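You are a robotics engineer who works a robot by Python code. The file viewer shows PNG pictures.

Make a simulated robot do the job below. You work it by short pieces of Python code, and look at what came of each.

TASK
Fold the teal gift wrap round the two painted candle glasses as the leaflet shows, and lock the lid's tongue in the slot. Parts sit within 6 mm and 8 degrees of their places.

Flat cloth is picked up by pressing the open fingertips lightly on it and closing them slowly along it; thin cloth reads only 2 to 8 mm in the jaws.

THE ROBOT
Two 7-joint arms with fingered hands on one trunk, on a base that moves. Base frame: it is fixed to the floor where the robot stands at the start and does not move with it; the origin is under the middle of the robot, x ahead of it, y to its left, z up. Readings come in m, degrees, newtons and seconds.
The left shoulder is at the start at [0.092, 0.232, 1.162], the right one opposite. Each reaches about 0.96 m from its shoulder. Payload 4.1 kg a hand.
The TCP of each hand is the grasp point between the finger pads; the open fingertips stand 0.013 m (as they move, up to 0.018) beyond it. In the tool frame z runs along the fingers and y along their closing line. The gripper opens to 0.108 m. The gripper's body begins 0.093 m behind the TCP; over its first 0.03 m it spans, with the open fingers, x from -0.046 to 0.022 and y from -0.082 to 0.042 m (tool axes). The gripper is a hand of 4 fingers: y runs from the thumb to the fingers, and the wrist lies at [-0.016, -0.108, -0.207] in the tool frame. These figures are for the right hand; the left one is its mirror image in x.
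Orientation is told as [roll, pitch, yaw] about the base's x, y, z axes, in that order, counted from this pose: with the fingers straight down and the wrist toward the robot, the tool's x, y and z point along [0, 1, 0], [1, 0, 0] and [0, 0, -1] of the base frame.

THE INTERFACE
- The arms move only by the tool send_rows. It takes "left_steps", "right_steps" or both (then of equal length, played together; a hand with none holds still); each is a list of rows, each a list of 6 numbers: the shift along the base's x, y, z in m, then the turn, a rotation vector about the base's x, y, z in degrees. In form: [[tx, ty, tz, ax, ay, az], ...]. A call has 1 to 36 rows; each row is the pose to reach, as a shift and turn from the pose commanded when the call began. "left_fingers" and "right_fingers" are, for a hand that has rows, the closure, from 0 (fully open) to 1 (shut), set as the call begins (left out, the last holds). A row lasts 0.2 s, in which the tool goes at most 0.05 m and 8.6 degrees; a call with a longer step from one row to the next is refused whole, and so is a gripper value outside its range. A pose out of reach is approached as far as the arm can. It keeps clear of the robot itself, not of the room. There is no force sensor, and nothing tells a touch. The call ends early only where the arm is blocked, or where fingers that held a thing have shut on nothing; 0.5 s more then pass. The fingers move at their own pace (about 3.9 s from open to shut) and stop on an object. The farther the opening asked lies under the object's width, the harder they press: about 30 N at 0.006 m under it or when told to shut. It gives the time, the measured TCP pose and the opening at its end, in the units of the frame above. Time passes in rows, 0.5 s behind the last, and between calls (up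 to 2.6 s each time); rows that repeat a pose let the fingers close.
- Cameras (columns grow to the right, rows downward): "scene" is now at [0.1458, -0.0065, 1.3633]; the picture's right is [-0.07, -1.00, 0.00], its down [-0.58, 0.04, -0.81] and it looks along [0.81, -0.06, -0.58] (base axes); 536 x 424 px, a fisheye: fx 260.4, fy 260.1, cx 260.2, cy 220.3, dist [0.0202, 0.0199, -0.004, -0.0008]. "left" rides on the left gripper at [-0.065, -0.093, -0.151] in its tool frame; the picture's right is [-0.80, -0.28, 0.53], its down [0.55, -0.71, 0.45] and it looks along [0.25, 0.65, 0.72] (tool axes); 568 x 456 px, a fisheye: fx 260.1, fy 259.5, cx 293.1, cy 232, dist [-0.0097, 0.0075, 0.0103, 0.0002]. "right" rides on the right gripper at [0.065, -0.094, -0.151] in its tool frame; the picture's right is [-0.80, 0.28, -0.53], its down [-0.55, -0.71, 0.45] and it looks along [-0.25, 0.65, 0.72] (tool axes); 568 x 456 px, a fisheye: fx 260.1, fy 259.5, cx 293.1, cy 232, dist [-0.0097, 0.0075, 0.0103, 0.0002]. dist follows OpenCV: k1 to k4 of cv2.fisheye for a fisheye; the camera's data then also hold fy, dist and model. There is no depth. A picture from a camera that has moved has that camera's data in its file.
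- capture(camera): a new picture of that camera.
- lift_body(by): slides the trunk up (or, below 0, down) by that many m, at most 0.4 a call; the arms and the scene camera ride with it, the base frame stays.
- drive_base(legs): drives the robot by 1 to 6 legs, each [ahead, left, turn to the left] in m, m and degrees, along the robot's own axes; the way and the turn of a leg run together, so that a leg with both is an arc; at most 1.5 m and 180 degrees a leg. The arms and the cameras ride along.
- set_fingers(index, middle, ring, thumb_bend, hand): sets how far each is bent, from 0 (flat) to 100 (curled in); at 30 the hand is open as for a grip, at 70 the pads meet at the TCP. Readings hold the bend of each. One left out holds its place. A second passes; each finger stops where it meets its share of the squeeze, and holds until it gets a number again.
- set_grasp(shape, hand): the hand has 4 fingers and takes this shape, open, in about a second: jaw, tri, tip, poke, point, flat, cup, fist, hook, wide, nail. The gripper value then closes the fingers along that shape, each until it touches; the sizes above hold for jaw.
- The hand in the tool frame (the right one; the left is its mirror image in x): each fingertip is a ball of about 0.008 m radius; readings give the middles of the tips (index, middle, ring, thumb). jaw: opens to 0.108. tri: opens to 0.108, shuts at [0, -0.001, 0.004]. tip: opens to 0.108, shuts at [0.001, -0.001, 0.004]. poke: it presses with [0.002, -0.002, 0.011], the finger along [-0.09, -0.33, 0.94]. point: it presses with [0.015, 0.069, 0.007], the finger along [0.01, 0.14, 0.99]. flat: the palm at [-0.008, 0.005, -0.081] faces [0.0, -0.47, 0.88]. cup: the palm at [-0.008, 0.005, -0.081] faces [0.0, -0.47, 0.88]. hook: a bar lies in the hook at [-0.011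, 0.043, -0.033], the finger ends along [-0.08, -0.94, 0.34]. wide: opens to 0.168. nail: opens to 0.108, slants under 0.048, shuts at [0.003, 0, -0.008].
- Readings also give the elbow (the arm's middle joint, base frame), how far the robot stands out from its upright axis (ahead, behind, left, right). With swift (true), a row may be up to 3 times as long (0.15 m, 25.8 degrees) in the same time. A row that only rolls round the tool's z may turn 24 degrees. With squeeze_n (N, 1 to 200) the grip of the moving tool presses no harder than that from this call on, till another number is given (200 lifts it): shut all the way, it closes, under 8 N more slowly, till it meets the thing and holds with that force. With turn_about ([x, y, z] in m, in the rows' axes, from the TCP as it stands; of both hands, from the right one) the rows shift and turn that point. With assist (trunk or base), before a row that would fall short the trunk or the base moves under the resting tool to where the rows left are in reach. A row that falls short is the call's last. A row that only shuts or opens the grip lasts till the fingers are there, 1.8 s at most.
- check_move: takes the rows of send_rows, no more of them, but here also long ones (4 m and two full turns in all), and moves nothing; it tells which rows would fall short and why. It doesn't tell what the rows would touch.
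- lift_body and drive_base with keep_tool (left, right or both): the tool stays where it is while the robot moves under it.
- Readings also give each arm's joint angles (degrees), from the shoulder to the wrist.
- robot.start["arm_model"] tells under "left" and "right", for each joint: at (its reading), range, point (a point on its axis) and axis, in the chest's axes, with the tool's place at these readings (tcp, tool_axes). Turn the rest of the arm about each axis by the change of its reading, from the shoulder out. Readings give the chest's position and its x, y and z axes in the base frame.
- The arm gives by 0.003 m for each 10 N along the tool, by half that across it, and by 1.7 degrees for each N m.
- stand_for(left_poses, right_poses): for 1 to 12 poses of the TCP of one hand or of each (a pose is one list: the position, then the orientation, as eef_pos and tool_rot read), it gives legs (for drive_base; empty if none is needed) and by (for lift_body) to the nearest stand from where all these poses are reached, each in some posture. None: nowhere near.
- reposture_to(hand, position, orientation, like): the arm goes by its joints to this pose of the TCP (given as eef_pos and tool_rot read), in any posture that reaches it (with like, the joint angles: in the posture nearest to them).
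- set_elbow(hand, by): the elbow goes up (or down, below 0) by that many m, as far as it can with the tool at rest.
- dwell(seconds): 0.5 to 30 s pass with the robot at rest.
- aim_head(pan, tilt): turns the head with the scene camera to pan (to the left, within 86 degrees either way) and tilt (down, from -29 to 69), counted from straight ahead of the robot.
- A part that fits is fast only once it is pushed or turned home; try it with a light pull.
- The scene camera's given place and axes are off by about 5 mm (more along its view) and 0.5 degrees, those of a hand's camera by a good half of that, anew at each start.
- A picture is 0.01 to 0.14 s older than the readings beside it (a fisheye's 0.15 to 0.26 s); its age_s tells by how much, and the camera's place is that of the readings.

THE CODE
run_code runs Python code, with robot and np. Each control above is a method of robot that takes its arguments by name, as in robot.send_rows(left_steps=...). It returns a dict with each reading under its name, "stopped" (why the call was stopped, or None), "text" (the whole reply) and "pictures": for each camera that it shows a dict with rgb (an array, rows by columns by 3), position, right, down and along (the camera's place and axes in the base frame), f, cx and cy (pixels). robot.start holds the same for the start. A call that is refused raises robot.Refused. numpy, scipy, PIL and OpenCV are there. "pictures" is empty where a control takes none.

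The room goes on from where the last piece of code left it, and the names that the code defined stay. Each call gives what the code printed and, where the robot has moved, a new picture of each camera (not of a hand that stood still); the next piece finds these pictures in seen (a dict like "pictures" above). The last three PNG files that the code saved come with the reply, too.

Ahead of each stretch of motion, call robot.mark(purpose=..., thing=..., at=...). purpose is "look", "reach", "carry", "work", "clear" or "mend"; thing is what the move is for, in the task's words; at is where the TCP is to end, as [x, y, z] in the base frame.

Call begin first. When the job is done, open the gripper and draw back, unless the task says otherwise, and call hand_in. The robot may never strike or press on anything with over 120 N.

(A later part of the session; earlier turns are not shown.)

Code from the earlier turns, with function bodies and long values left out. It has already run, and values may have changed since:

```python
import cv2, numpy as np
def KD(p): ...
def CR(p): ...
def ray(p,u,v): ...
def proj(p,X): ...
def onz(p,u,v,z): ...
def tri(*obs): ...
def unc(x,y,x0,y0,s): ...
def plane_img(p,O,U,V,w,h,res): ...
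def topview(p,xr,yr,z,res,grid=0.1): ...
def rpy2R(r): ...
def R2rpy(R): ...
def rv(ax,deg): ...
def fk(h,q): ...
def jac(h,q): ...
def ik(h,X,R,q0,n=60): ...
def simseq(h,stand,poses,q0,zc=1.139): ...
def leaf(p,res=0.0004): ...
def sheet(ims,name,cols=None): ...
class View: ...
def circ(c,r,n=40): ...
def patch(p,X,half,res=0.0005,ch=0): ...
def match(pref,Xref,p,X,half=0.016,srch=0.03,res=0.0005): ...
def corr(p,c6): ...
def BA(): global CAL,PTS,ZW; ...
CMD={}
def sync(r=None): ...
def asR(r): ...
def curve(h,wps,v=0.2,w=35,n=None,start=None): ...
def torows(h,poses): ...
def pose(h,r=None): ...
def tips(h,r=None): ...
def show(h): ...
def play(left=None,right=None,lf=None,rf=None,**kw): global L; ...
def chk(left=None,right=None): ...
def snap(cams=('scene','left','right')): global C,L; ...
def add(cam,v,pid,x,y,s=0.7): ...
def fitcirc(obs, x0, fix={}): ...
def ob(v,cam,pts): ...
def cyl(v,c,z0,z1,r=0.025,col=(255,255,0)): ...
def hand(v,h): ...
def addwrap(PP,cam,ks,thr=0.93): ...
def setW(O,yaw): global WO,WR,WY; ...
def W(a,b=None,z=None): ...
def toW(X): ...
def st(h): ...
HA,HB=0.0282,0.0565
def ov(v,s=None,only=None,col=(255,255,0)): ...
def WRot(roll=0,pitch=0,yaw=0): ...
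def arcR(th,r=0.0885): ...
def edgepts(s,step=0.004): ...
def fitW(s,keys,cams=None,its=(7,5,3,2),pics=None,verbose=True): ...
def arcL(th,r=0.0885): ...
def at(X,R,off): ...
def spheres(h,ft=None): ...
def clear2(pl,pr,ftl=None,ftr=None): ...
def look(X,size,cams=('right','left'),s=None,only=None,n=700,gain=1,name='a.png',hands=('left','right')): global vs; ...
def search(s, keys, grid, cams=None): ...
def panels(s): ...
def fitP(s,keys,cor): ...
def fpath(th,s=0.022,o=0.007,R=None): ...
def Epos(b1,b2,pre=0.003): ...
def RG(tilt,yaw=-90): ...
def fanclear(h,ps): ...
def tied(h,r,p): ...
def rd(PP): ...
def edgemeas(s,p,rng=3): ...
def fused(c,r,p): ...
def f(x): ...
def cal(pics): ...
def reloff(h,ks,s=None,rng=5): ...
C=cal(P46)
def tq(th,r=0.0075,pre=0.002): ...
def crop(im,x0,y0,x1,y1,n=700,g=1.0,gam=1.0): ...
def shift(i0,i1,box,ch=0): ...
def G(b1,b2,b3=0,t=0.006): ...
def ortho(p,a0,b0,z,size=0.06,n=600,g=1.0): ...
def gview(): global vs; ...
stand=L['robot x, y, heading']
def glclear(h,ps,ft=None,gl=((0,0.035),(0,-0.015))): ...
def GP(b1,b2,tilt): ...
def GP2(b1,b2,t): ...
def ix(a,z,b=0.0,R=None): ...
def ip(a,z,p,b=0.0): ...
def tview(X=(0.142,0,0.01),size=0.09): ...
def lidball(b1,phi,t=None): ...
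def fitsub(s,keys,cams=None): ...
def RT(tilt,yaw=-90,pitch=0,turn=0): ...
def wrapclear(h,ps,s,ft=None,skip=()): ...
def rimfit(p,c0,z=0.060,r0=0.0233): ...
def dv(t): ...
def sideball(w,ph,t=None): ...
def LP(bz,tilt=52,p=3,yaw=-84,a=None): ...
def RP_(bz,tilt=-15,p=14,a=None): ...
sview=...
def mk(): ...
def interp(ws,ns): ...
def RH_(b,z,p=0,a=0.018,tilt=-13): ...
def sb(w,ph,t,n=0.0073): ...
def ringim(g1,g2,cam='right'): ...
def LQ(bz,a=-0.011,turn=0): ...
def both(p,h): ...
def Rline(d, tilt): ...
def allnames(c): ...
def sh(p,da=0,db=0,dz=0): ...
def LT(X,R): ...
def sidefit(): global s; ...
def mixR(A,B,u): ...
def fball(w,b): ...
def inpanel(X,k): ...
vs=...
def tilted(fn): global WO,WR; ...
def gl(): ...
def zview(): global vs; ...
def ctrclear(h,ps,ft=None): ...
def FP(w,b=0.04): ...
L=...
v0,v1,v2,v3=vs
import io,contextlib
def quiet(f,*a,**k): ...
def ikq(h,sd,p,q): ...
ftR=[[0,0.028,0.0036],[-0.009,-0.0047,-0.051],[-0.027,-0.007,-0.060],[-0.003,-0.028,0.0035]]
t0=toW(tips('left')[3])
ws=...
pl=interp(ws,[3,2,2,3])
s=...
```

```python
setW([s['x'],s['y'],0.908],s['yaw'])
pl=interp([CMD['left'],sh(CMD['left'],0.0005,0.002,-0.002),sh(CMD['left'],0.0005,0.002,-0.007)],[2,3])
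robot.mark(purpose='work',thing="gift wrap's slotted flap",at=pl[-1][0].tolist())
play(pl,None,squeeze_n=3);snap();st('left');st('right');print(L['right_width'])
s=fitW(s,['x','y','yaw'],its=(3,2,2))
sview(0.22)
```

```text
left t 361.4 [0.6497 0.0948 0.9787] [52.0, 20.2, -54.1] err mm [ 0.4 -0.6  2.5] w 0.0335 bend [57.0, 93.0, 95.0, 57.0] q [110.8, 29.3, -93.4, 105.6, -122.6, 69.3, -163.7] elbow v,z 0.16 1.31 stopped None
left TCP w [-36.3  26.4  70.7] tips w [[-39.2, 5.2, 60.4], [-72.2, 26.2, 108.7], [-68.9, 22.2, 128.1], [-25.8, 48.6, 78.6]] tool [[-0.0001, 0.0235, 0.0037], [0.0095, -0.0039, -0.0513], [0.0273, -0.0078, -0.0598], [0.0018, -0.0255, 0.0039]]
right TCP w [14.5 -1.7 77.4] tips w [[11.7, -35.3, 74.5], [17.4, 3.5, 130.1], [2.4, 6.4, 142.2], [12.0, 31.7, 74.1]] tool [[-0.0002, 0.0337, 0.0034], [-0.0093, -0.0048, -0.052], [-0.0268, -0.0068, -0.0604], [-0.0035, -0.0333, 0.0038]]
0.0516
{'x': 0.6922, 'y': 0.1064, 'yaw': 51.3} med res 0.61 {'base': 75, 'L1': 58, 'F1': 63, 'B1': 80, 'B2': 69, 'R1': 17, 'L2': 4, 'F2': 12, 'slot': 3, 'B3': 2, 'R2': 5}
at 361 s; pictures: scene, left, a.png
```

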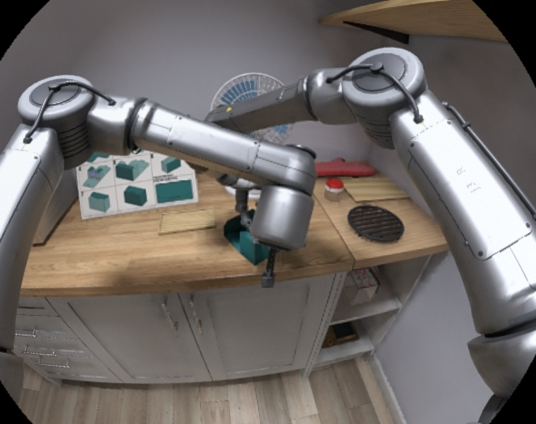

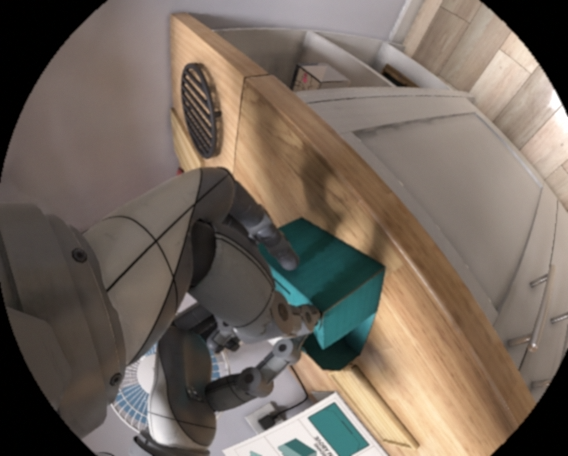

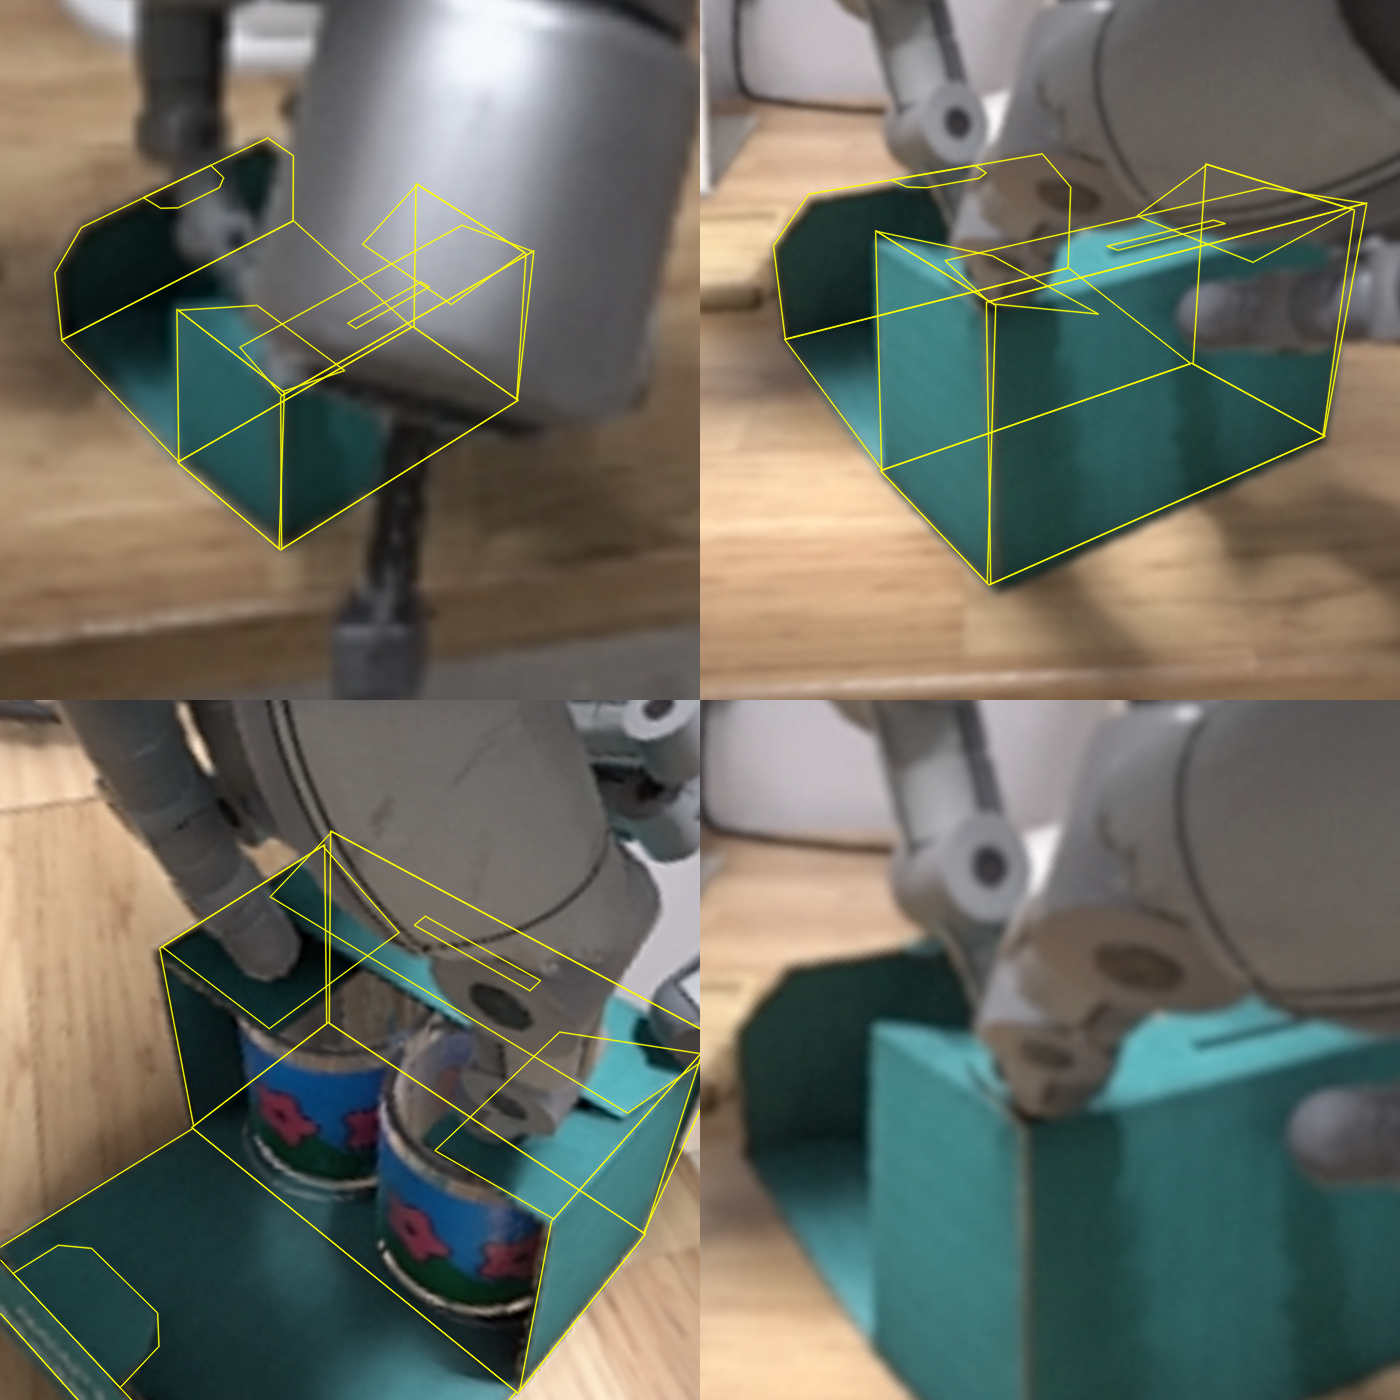

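```python
print(both(CMD['right'],'right'))
pl=interp([CMD['left'],sh(CMD['left'],0.0003,0,-0.0028)],[2]);pl+=[pl[-1]]*7
pr=[CMD['right']]*2+interp([CMD['right'],sh(CMD['right'],0,0,0.0105)],[7])
robot.mark(purpose='clear',thing="gift wrap's end flaps",at=pr[-1][0].tolist())
play(pl,pr);snap();st('left');st('right');print(L['right_width'])
s=fitW(dict(s,R2=91,L2=89),['x','y','yaw','R1'],its=(3,2,2))
sview(0.22)
```

```text
[[12.4, -36.3, 70.2], [12.3, 30.8, 69.4]]
left t 363.7 [0.6497 0.0949 0.9764] [52.2, 20.5, -53.9] err mm [ 0.2 -0.7  3. ] w 0.0346 bend [57.0, 93.0, 95.0, 57.0] q [110.4, 29.1, -93.0, 105.8, -122.9, 70.1, -163.9] elbow v,z 0.16 1.31 stopped None
right t 363.7 [0.7044 0.1167 0.9924] [-13.1, -0.9, -41.5] err mm [ 0.  -0.1  1. ] w 0.0522 bend [50.0, 93.0, 95.0, 50.0] q [116.6, 22.2, -113.8, 65.5, -78.6, 94.0, -72.5] elbow v,z -0.26 1.33 stopped None
left TCP w [-36.2  26.4  68.4] tips w [[-39.4, 3.9, 57.8], [-72.3, 26.0, 106.2], [-69.1, 21.9, 125.7], [-25.8, 48.7, 76.4]] tool [[0.0002, 0.0249, 0.0035], [0.0095, -0.0039, -0.0513], [0.0273, -0.0078, -0.0598], [0.0018, -0.0255, 0.0039]]
right TCP w [14.9 -2.8 84.4] tips w [[11.5, -36.6, 81.1], [18.5, 2.2, 136.2], [2.7, 5.3, 148.3], [13.1, 30.8, 82.1]] tool [[-0.0008, 0.0339, 0.0041], [-0.0085, -0.0043, -0.0513], [-0.0268, -0.0064, -0.0595], [-0.0031, -0.0335, 0.0025]]
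0.0522
{'x': 0.6933, 'y': 0.1067, 'yaw': 51.2, 'R1': 89.5} med res 0.73 {'base': 76, 'L1': 58, 'F1': 59, 'B1': 82, 'B2': 69, 'R1': 24, 'F2': 13, 'slot': 4, 'B3': 1, 'R2': 15, 'L2': 4}
at 364 s; pictures: scene, right, a.png
```

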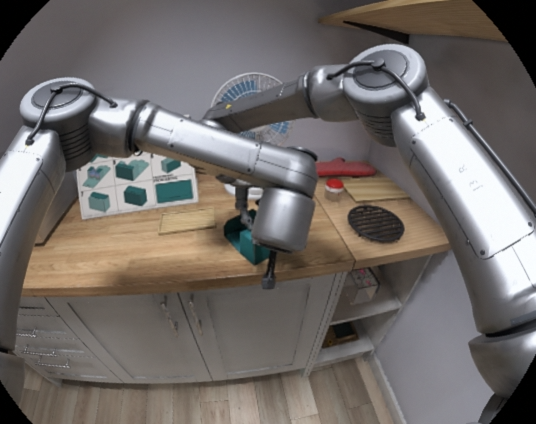

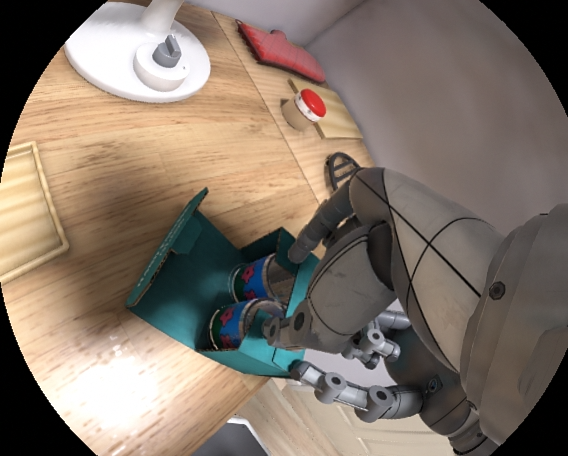

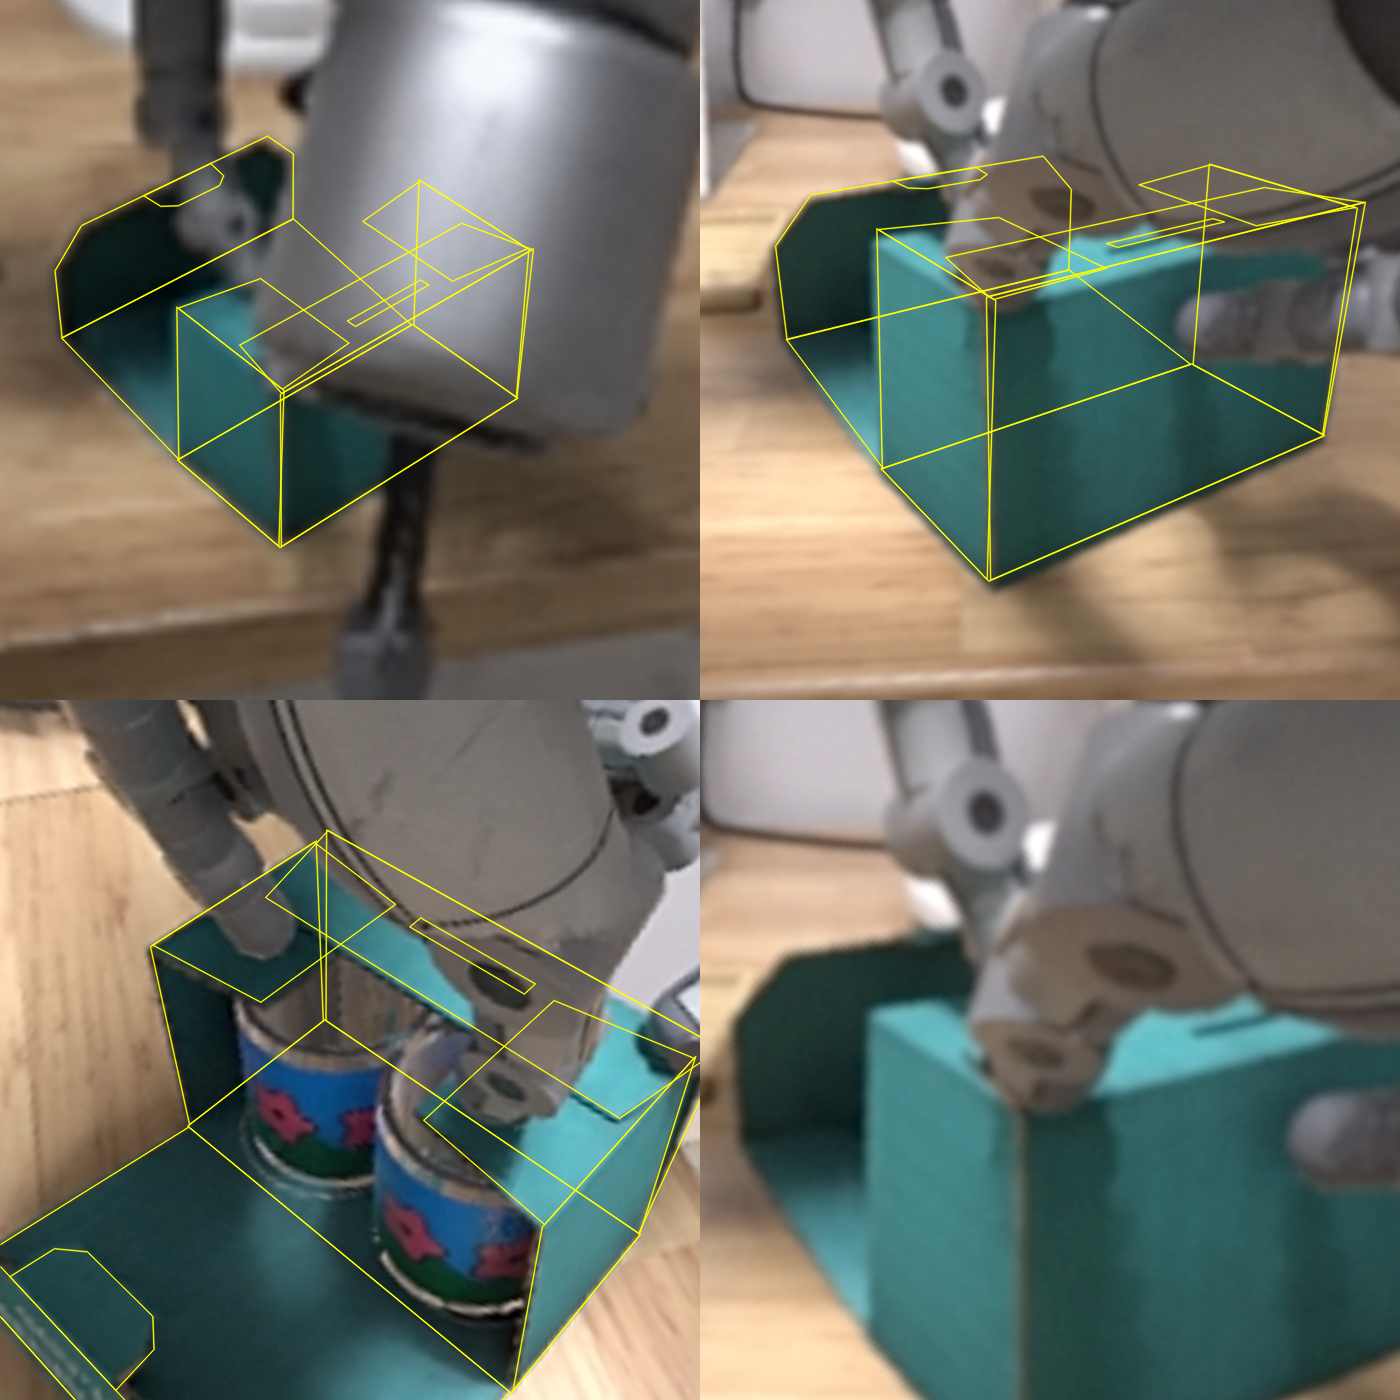

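```python
s=fitW(s,['x','y','yaw','R1'],cams=['right','scene'],its=(3,2,2));setW([s['x'],s['y'],0.908],s['yaw'])
ixR=np.array([-0.0003,0.0338,0.0037]);thR=np.array([-0.0033,-0.0334,0.0032])
def RO(yaw,pit,tl): return Rline([np.cos(np.radians(yaw))*np.cos(np.radians(pit)),np.sin(np.radians(yaw))*np.cos(np.radians(pit)),-np.sin(np.radians(pit))],tl)
def RI(X,R): return at(X,R,ixR)
ws=[sh(CMD['right'],0.003,0,0.012),RI([0.07,-0.04,0.088],RO(-91,12,-9)),RI([0.116,-0.042,0.055],RO(-92,22,-6)),RI([0.116,-0.042,0.018],RO(-92,24,-6))]
pr=curve('right',ws,v=0.09,w=25);print(len(pr))
wrapclear('right',pr[1:],s);ctrclear('right',pr);clear2([CMD['left']],pr);fanclear('right',pr)
if chk(right=pr+[RI([0.108,-0.042,0.010],RO(-92,24,-6))]):
    robot.mark(purpose='reach',thing="gift wrap's back wall",at=pr[-1][0].tolist())
    play(None,pr);snap();st('left');st('right');print(L['right_width'])
    s=fitW(s,['x','y','yaw','R1','B1','B2'],cams=['right','scene'],its=(4,3,2,2))
    sview(0.26)
```

```text
{'x': 0.6938, 'y': 0.1071, 'yaw': 51.2, 'R1': 89.8} med res 0.34 {'base': 35, 'R1': 18, 'R2': 14, 'L1': 46, 'L2': 4, 'F1': 26, 'F2': 9, 'slot': 2, 'B1': 61, 'B2': 48, 'B3': 1}
10
right wrap clearance (0.0057, 4, 'f0', 'B2')
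right counter clearance (0.0071, 9, 'f0')
hand-hand clearance (0.029, 0, 'thumb', 'thumb')
fan clearance (0.104, 8, 'cam')
right t 366.1 [0.7765 0.1895 0.9449] [-6.0, 24.2, -40.7] err mm [-0.8 -1.5  1.8] w 0.0523 bend [50.0, 93.0, 95.0, 50.0] q [101.5, 16.1, -104.8, 31.5, -69.9, 87.3, -95.2] elbow v,z -0.25 1.22 stopped None
left TCP w [-37.3  27.   68.6] tips w [[-40.4, 4.4, 58.0], [-73.4, 26.4, 106.4], [-70.2, 22.3, 125.9], [-26.9, 49.3, 76.6]] tool [[0.0002, 0.0249, 0.0035], [0.0095, -0.0039, -0.0513], [0.0273, -0.0078, -0.0598], [0.0018, -0.0255, 0.0039]]
right TCP w [116.  -12.9  36.9] tips w [[113.8, -42.2, 19.4], [112.4, -30.2, 86.0], [94.9, -31.8, 96.1], [113.8, 18.6, 48.7]] tool [[-0.0008, 0.0339, 0.0041], [-0.0085, -0.0043, -0.0513], [-0.0268, -0.0064, -0.0595], [-0.0031, -0.0335, 0.0025]]
0.0523
{'x': 0.6941, 'y': 0.1067, 'yaw': 51.8, 'R1': 95.7, 'B1': 7.9, 'B2': 86.8} med res 0.39 {'base': 24, 'R2': 2, 'L1': 26, 'L2': 15, 'F1': 24, 'F2': 14, 'B1': 39, 'B2': 47, 'B3': 6}
at 366 s; pictures: scene, right, a.png
```

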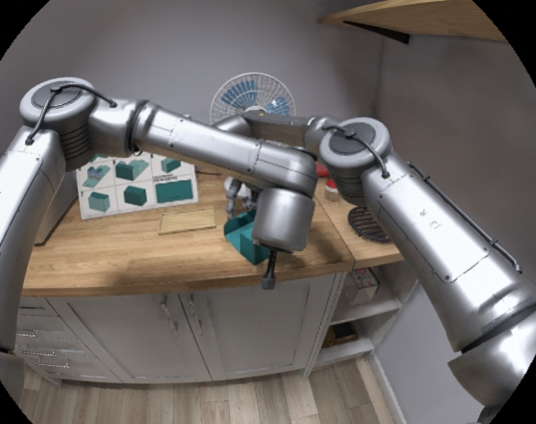

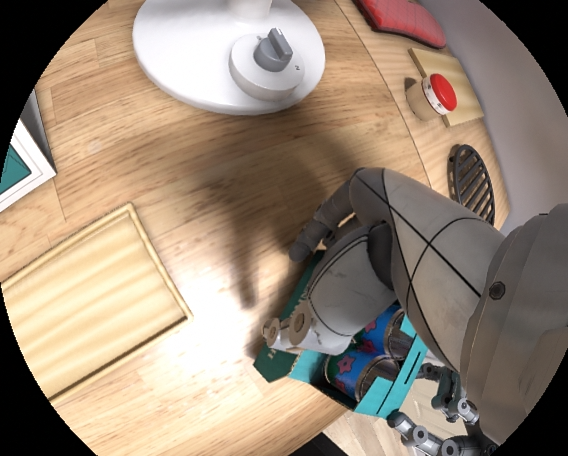

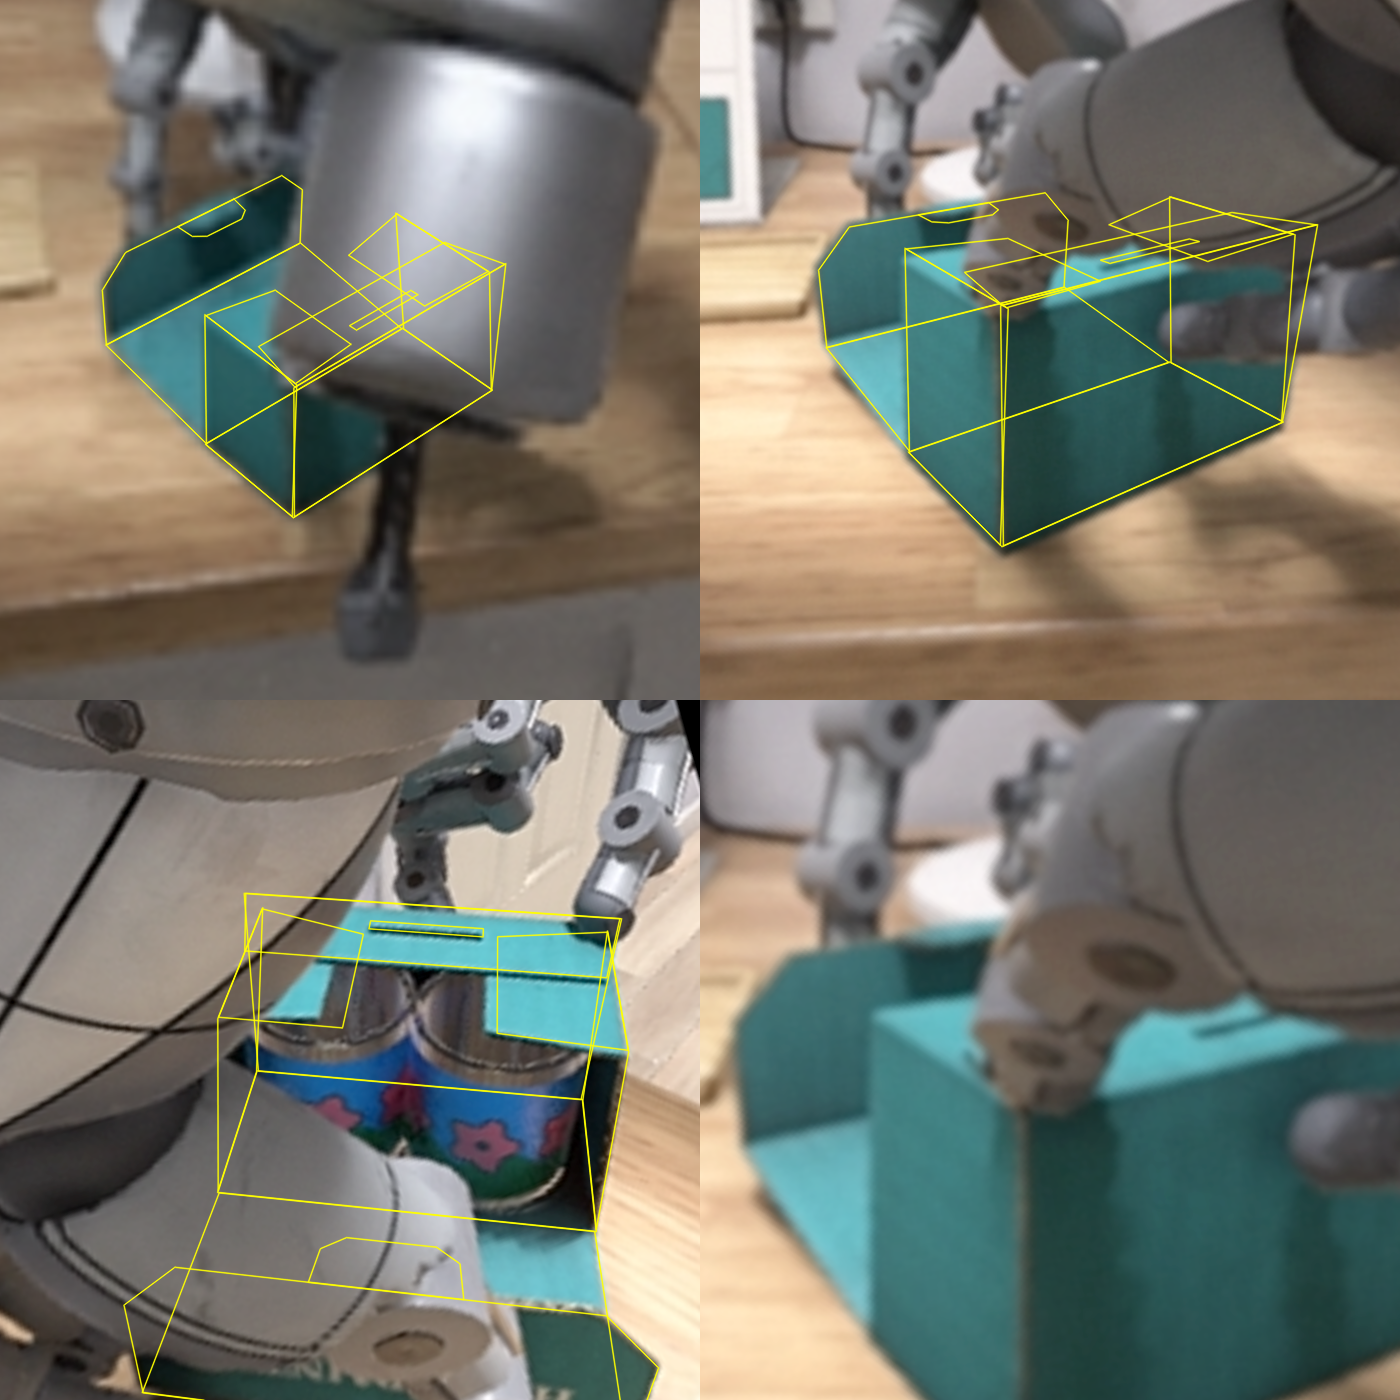

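```python
s['R1']=89.7
s=fitW(s,['B1','B2'],its=(3,2,2))
vs=[View(C['right'],W(0.105,-0.04,0.015),0.07,700,gain=1.6),View(C['right'],W(-0.01,0.02,0.073),0.11,700,gain=1.2),View(C['right'],W(0.1,0.04,0.03),0.09,700,gain=1.4),View(C['left'],W(0.095,0.04,0.03),0.1,700,gain=1.2)]
for v in(vs[0],vs[2],vs[3]):ov(v,s,None);hand(v,'right')
hand(vs[1],'left')
sheet([v.im for v in vs],'a.png',2)
ortho(C['right'],-0.01,0.01,0.0735,0.11,900,1.0).save('b.png')
print(np.round(toW(panels(s)['B1'])*1000,1))
```

```text
{'B1': 8.2, 'B2': 85.4} med res 0.86 {'base': 64, 'L1': 40, 'F1': 59, 'B1': 57, 'B2': 65, 'B3': 9, 'R1': 5, 'F2': 18, 'slot': 3, 'R2': 2, 'L2': 15}
[[ 27.5  55.7   3. ]
 [ 97.5  56.5  13.1]
 [ 98.7 -55.5  13.1]
 [ 28.6 -56.3   3. ]]
at 366 s; pictures: a.png, b.png
```

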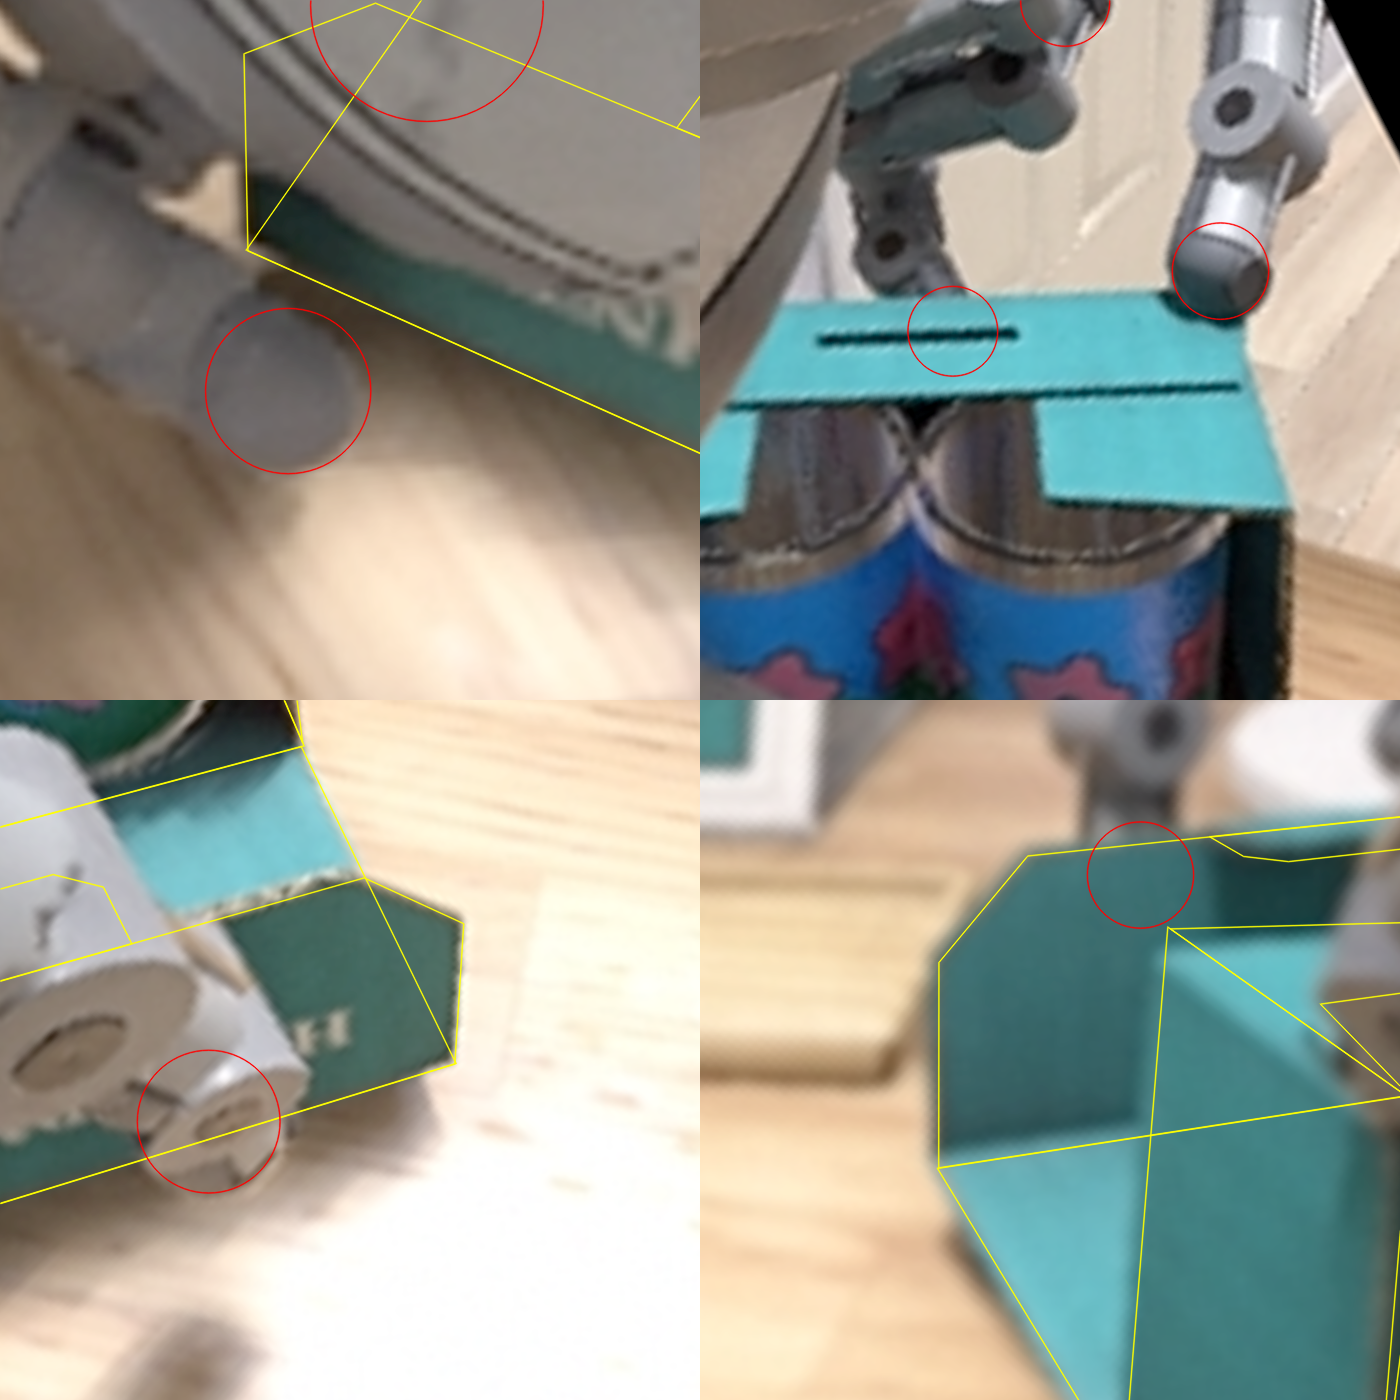

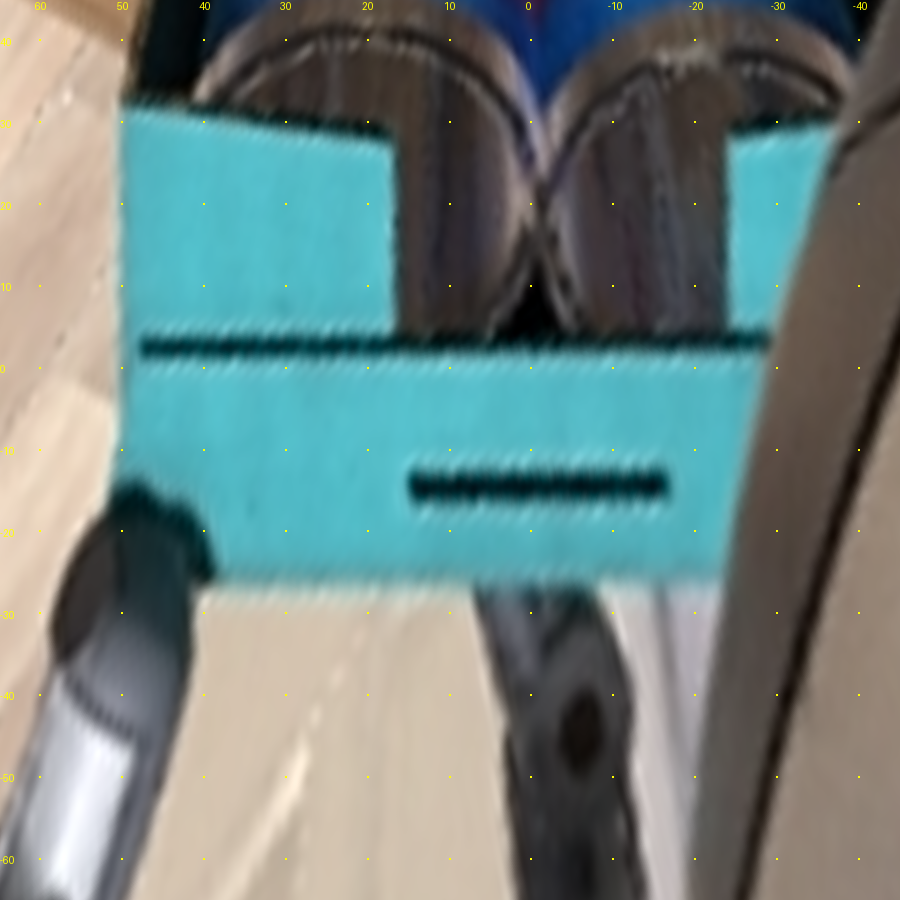

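```python
setW([s['x'],s['y'],0.908],s['yaw']);biasR=np.array([0.002,0,-0.0012])
def bcorner(w): return np.array([HA,0.003])+0.0716*dv(w)+0.0008*dv(w-90)
def BP(w,off,yaw,b=-0.043,pit=24): c=bcorner(w)+off;return RI(np.array([c[0],b,c[1]])+biasR,RO(yaw,pit,-6))
print(bcorner(8.5))
pr=interp([CMD['right'],BP(8.5,[0.012,-0.001],-91),BP(8.5,[0.0075,-0.0018],-90)],[3,2])
robot.mark(purpose='reach',thing="gift wrap's back wall",at=pr[-1][0].tolist())
play(None,pr);st('right')
e=toW(tips('right')[0])-np.array(both(CMD['right'],'right')[0])/1000;print(e);biasR=np.array([-e[0],0,-0.0012])
pr=interp([CMD['right'],BP(10,[0.0062,-0.002],-90),BP(20,[0.006,-0.0025],-89),BP(32,[0.006,-0.003],-87),BP(45,[0.005,-0.005],-82)],[2,3,3,4])
if chk(right=pr):
    robot.mark(purpose='work',thing="gift wrap's back wall",at=pr[-1][0].tolist())
    play(None,pr);snap();st('left');st('right');print(L['right_width'])
    s=fitW(dict(s,B1=45,B2=83),['x','y','yaw','B1','B2'],cams=['right','scene'])
    sview(0.26)
```

```text
[0.0991 0.0128]
right t 367.6 [0.7718 0.1835 0.936 ] [-6.1, 24.0, -38.2] err mm [-0.6 -0.7  1.1] w 0.0521 bend [51.0, 93.0, 95.0, 50.0] q [101.4, 17.7, -104.8, 35.5, -70.7, 85.5, -95.3] elbow v,z -0.27 1.22 stopped None
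right TCP w [108.4 -13.6  28. ] tips w [[107.5, -42.0, 11.4], [104.4, -30.7, 75.9], [88.1, -33.0, 87.3], [105.1, 17.9, 39.7]] tool [[-0.0005, 0.0327, 0.0037], [-0.0094, -0.0039, -0.05], [-0.0268, -0.0064, -0.0595], [-0.0031, -0.0335, 0.0025]]
[-0.0011  0.001   0.0016]
right t 370.4 [0.7551 0.1634 0.9736] [-5.7, 23.8, -29.9] err mm [-0.6  0.8  1.7] w 0.0523 bend [51.0, 93.0, 95.0, 51.0] q [105.0, 25.1, -103.2, 48.0, -72.1, 84.2, -98.1] elbow v,z -0.30 1.26 stopped None
left TCP w [-37.2  27.6  68.8] tips w [[-40.2, 4.9, 58.2], [-73.3, 27.4, 106.6], [-70.1, 23.3, 126.0], [-26.6, 49.8, 76.9]] tool [[0.0005, 0.025, 0.0038], [0.0095, -0.0039, -0.0513], [0.0273, -0.0078, -0.0598], [0.0018, -0.0255, 0.0039]]
right TCP w [ 82.3 -12.9  65.6] tips w [[85.5, -41.2, 49.1], [79.6, -30.4, 114.8], [64.5, -34.8, 124.8], [74.5, 17.8, 77.1]] tool [[-0.0005, 0.0327, 0.0037], [-0.0103, -0.0043, -0.0511], [-0.0268, -0.0064, -0.0595], [-0.0031, -0.0335, 0.0025]]
0.0523
{'x': 0.695, 'y': 0.1076, 'yaw': 51.7, 'B1': 41.0, 'B2': 85.1} med res 0.59 {'base': 26, 'R1': 4, 'R2': 5, 'L1': 32, 'L2': 13, 'F1': 42, 'F2': 25, 'B1': 56, 'B2': 47, 'B3': 6}
at 370 s; pictures: scene, right, a.png
```

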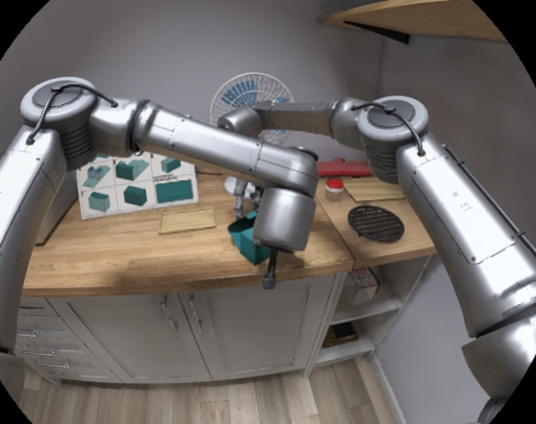

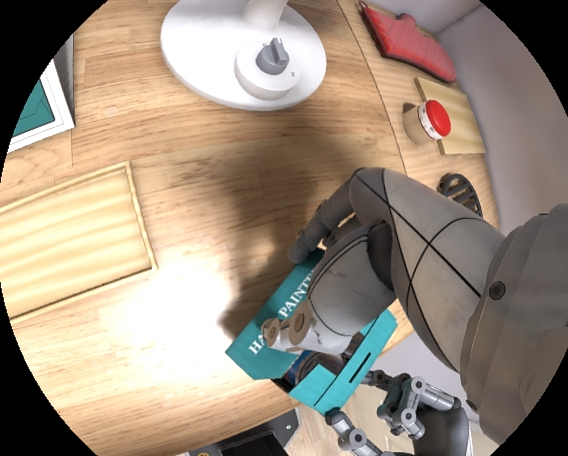

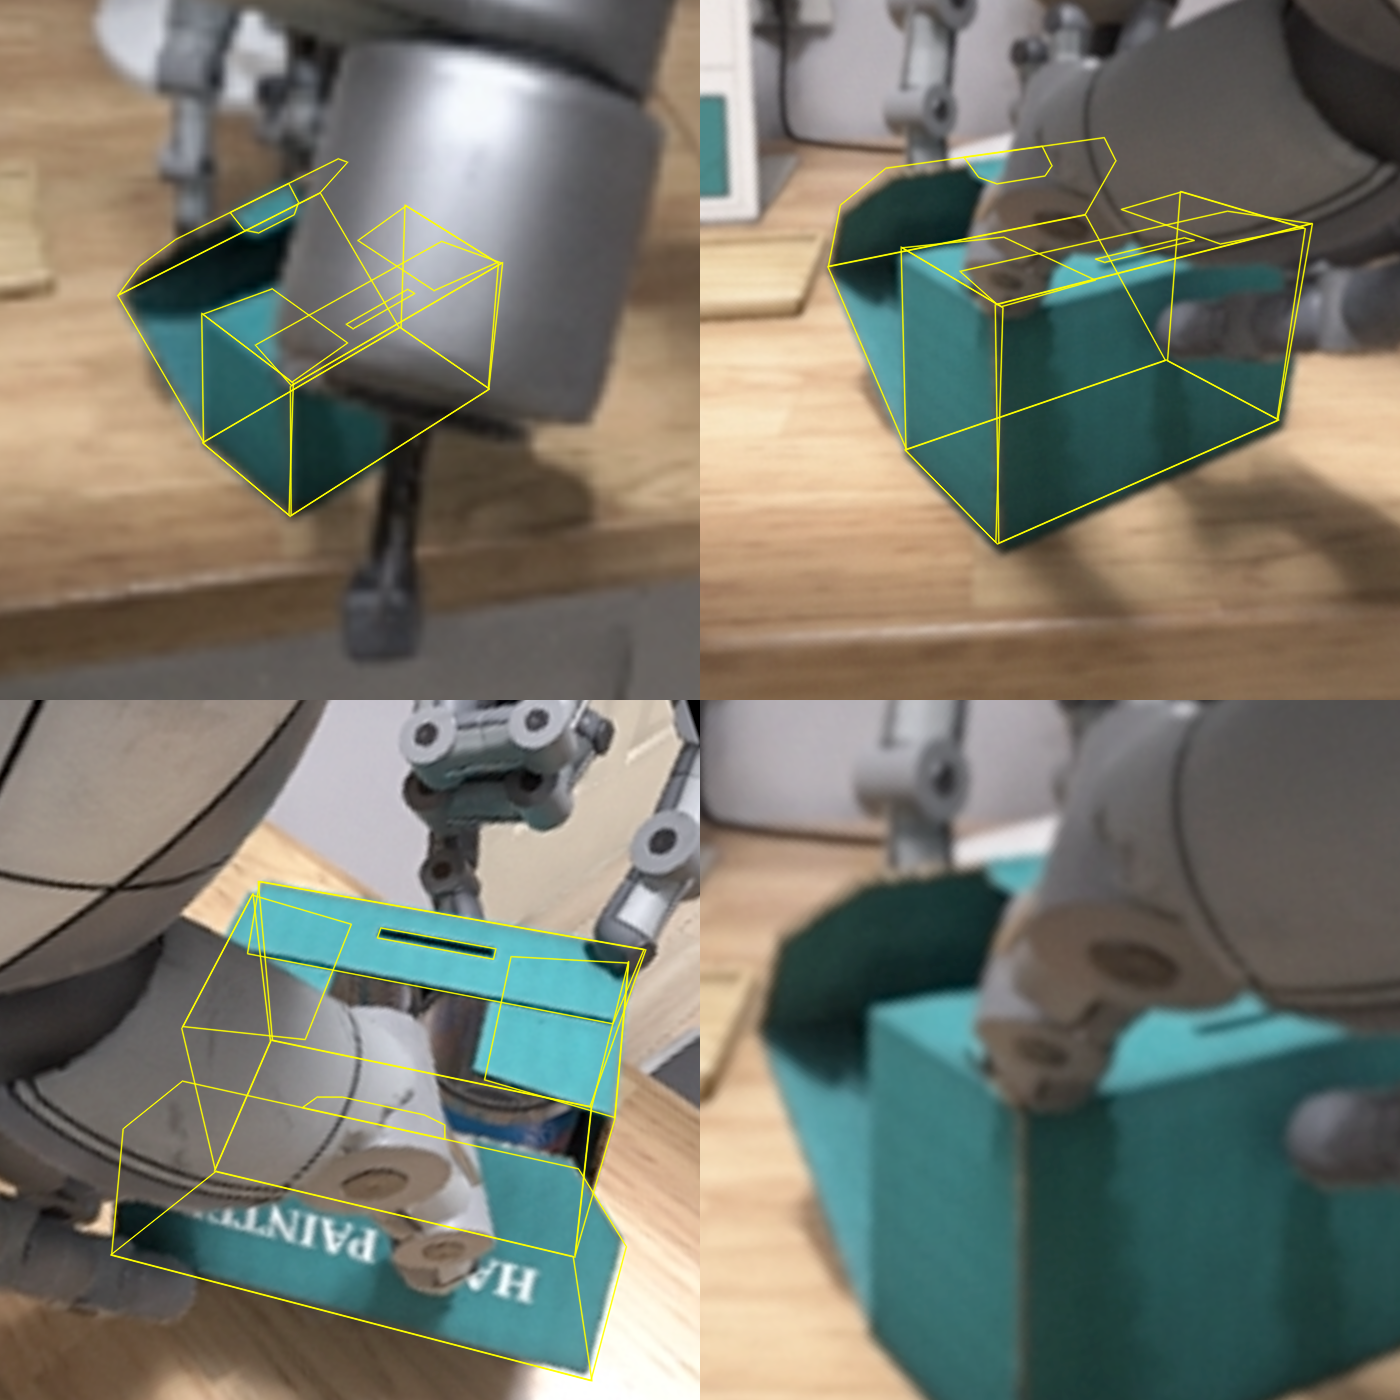

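```python
v0,v1,v2,v3=vs
s=fitW(dict(s,x=0.6941,y=0.1067,B1=42,B2=90),['x','y','yaw','B1','B2'],cams=['right','scene'],its=(3,2,2))
s=fitP(s,['B1','B2'],[(v2,'B2',0,(589,673)),(v2,'B2',1,(626,537)),(v2,'B2',2,(578,452)),(v2,'B2',5,(110,552))])
print(bcorner(s['B1']),inpanel(tips('right')[0],'B1'),inpanel(tips('right')[3],'B2'))
c_,rr_,nn_=spheres('right');p_,R_=pose('right');X=p_+c_@R_.T
for x_,r1,n1 in zip(X,rr_,nn_):
    q=inpanel(x_,'B2')
    if abs(q[2])-r1*1000<8 and q[1]<60:print(n1,r1,q)
vs=[View(C['right'],W(0.08,-0.04,0.05),0.08,700,gain=1.6),View(C['scene'],W(0.06,0.0,0.07),0.16,700,gain=1.4),View(C['right'],W(0.05,0.03,0.07),0.11,700,gain=1.2),View(C['left'],W(0.06,0.03,0.07),0.1,700,gain=1.3)]
for v in vs[2:]:ov(v,s,'B')
sheet([v.im for v in vs],'a.png',2)
```

```text
{'x': 0.695, 'y': 0.1075, 'yaw': 51.7, 'B1': 41.0, 'B2': 84.9} med res 0.57 {'base': 26, 'R1': 4, 'R2': 5, 'L1': 32, 'L2': 13, 'F1': 42, 'F2': 25, 'B1': 56, 'B2': 47, 'B3': 6}
{'B1': 41.8998, 'B2': 90.6326} [ 0.8  0.6 -0.2 -0.8 -0.   1.   0.6 -0.5]
[0.082  0.0502] [40.8 72.6 -3.2] [-18.1  25.  -12.5]
thumb 0.009 [-18.1  25.  -12.5]
f0 0.009 [ 50.3   0.5 -10.6]
f0 0.009 [40.8 -3.3 -1.8]
at 370 s; pictures: a.png
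```

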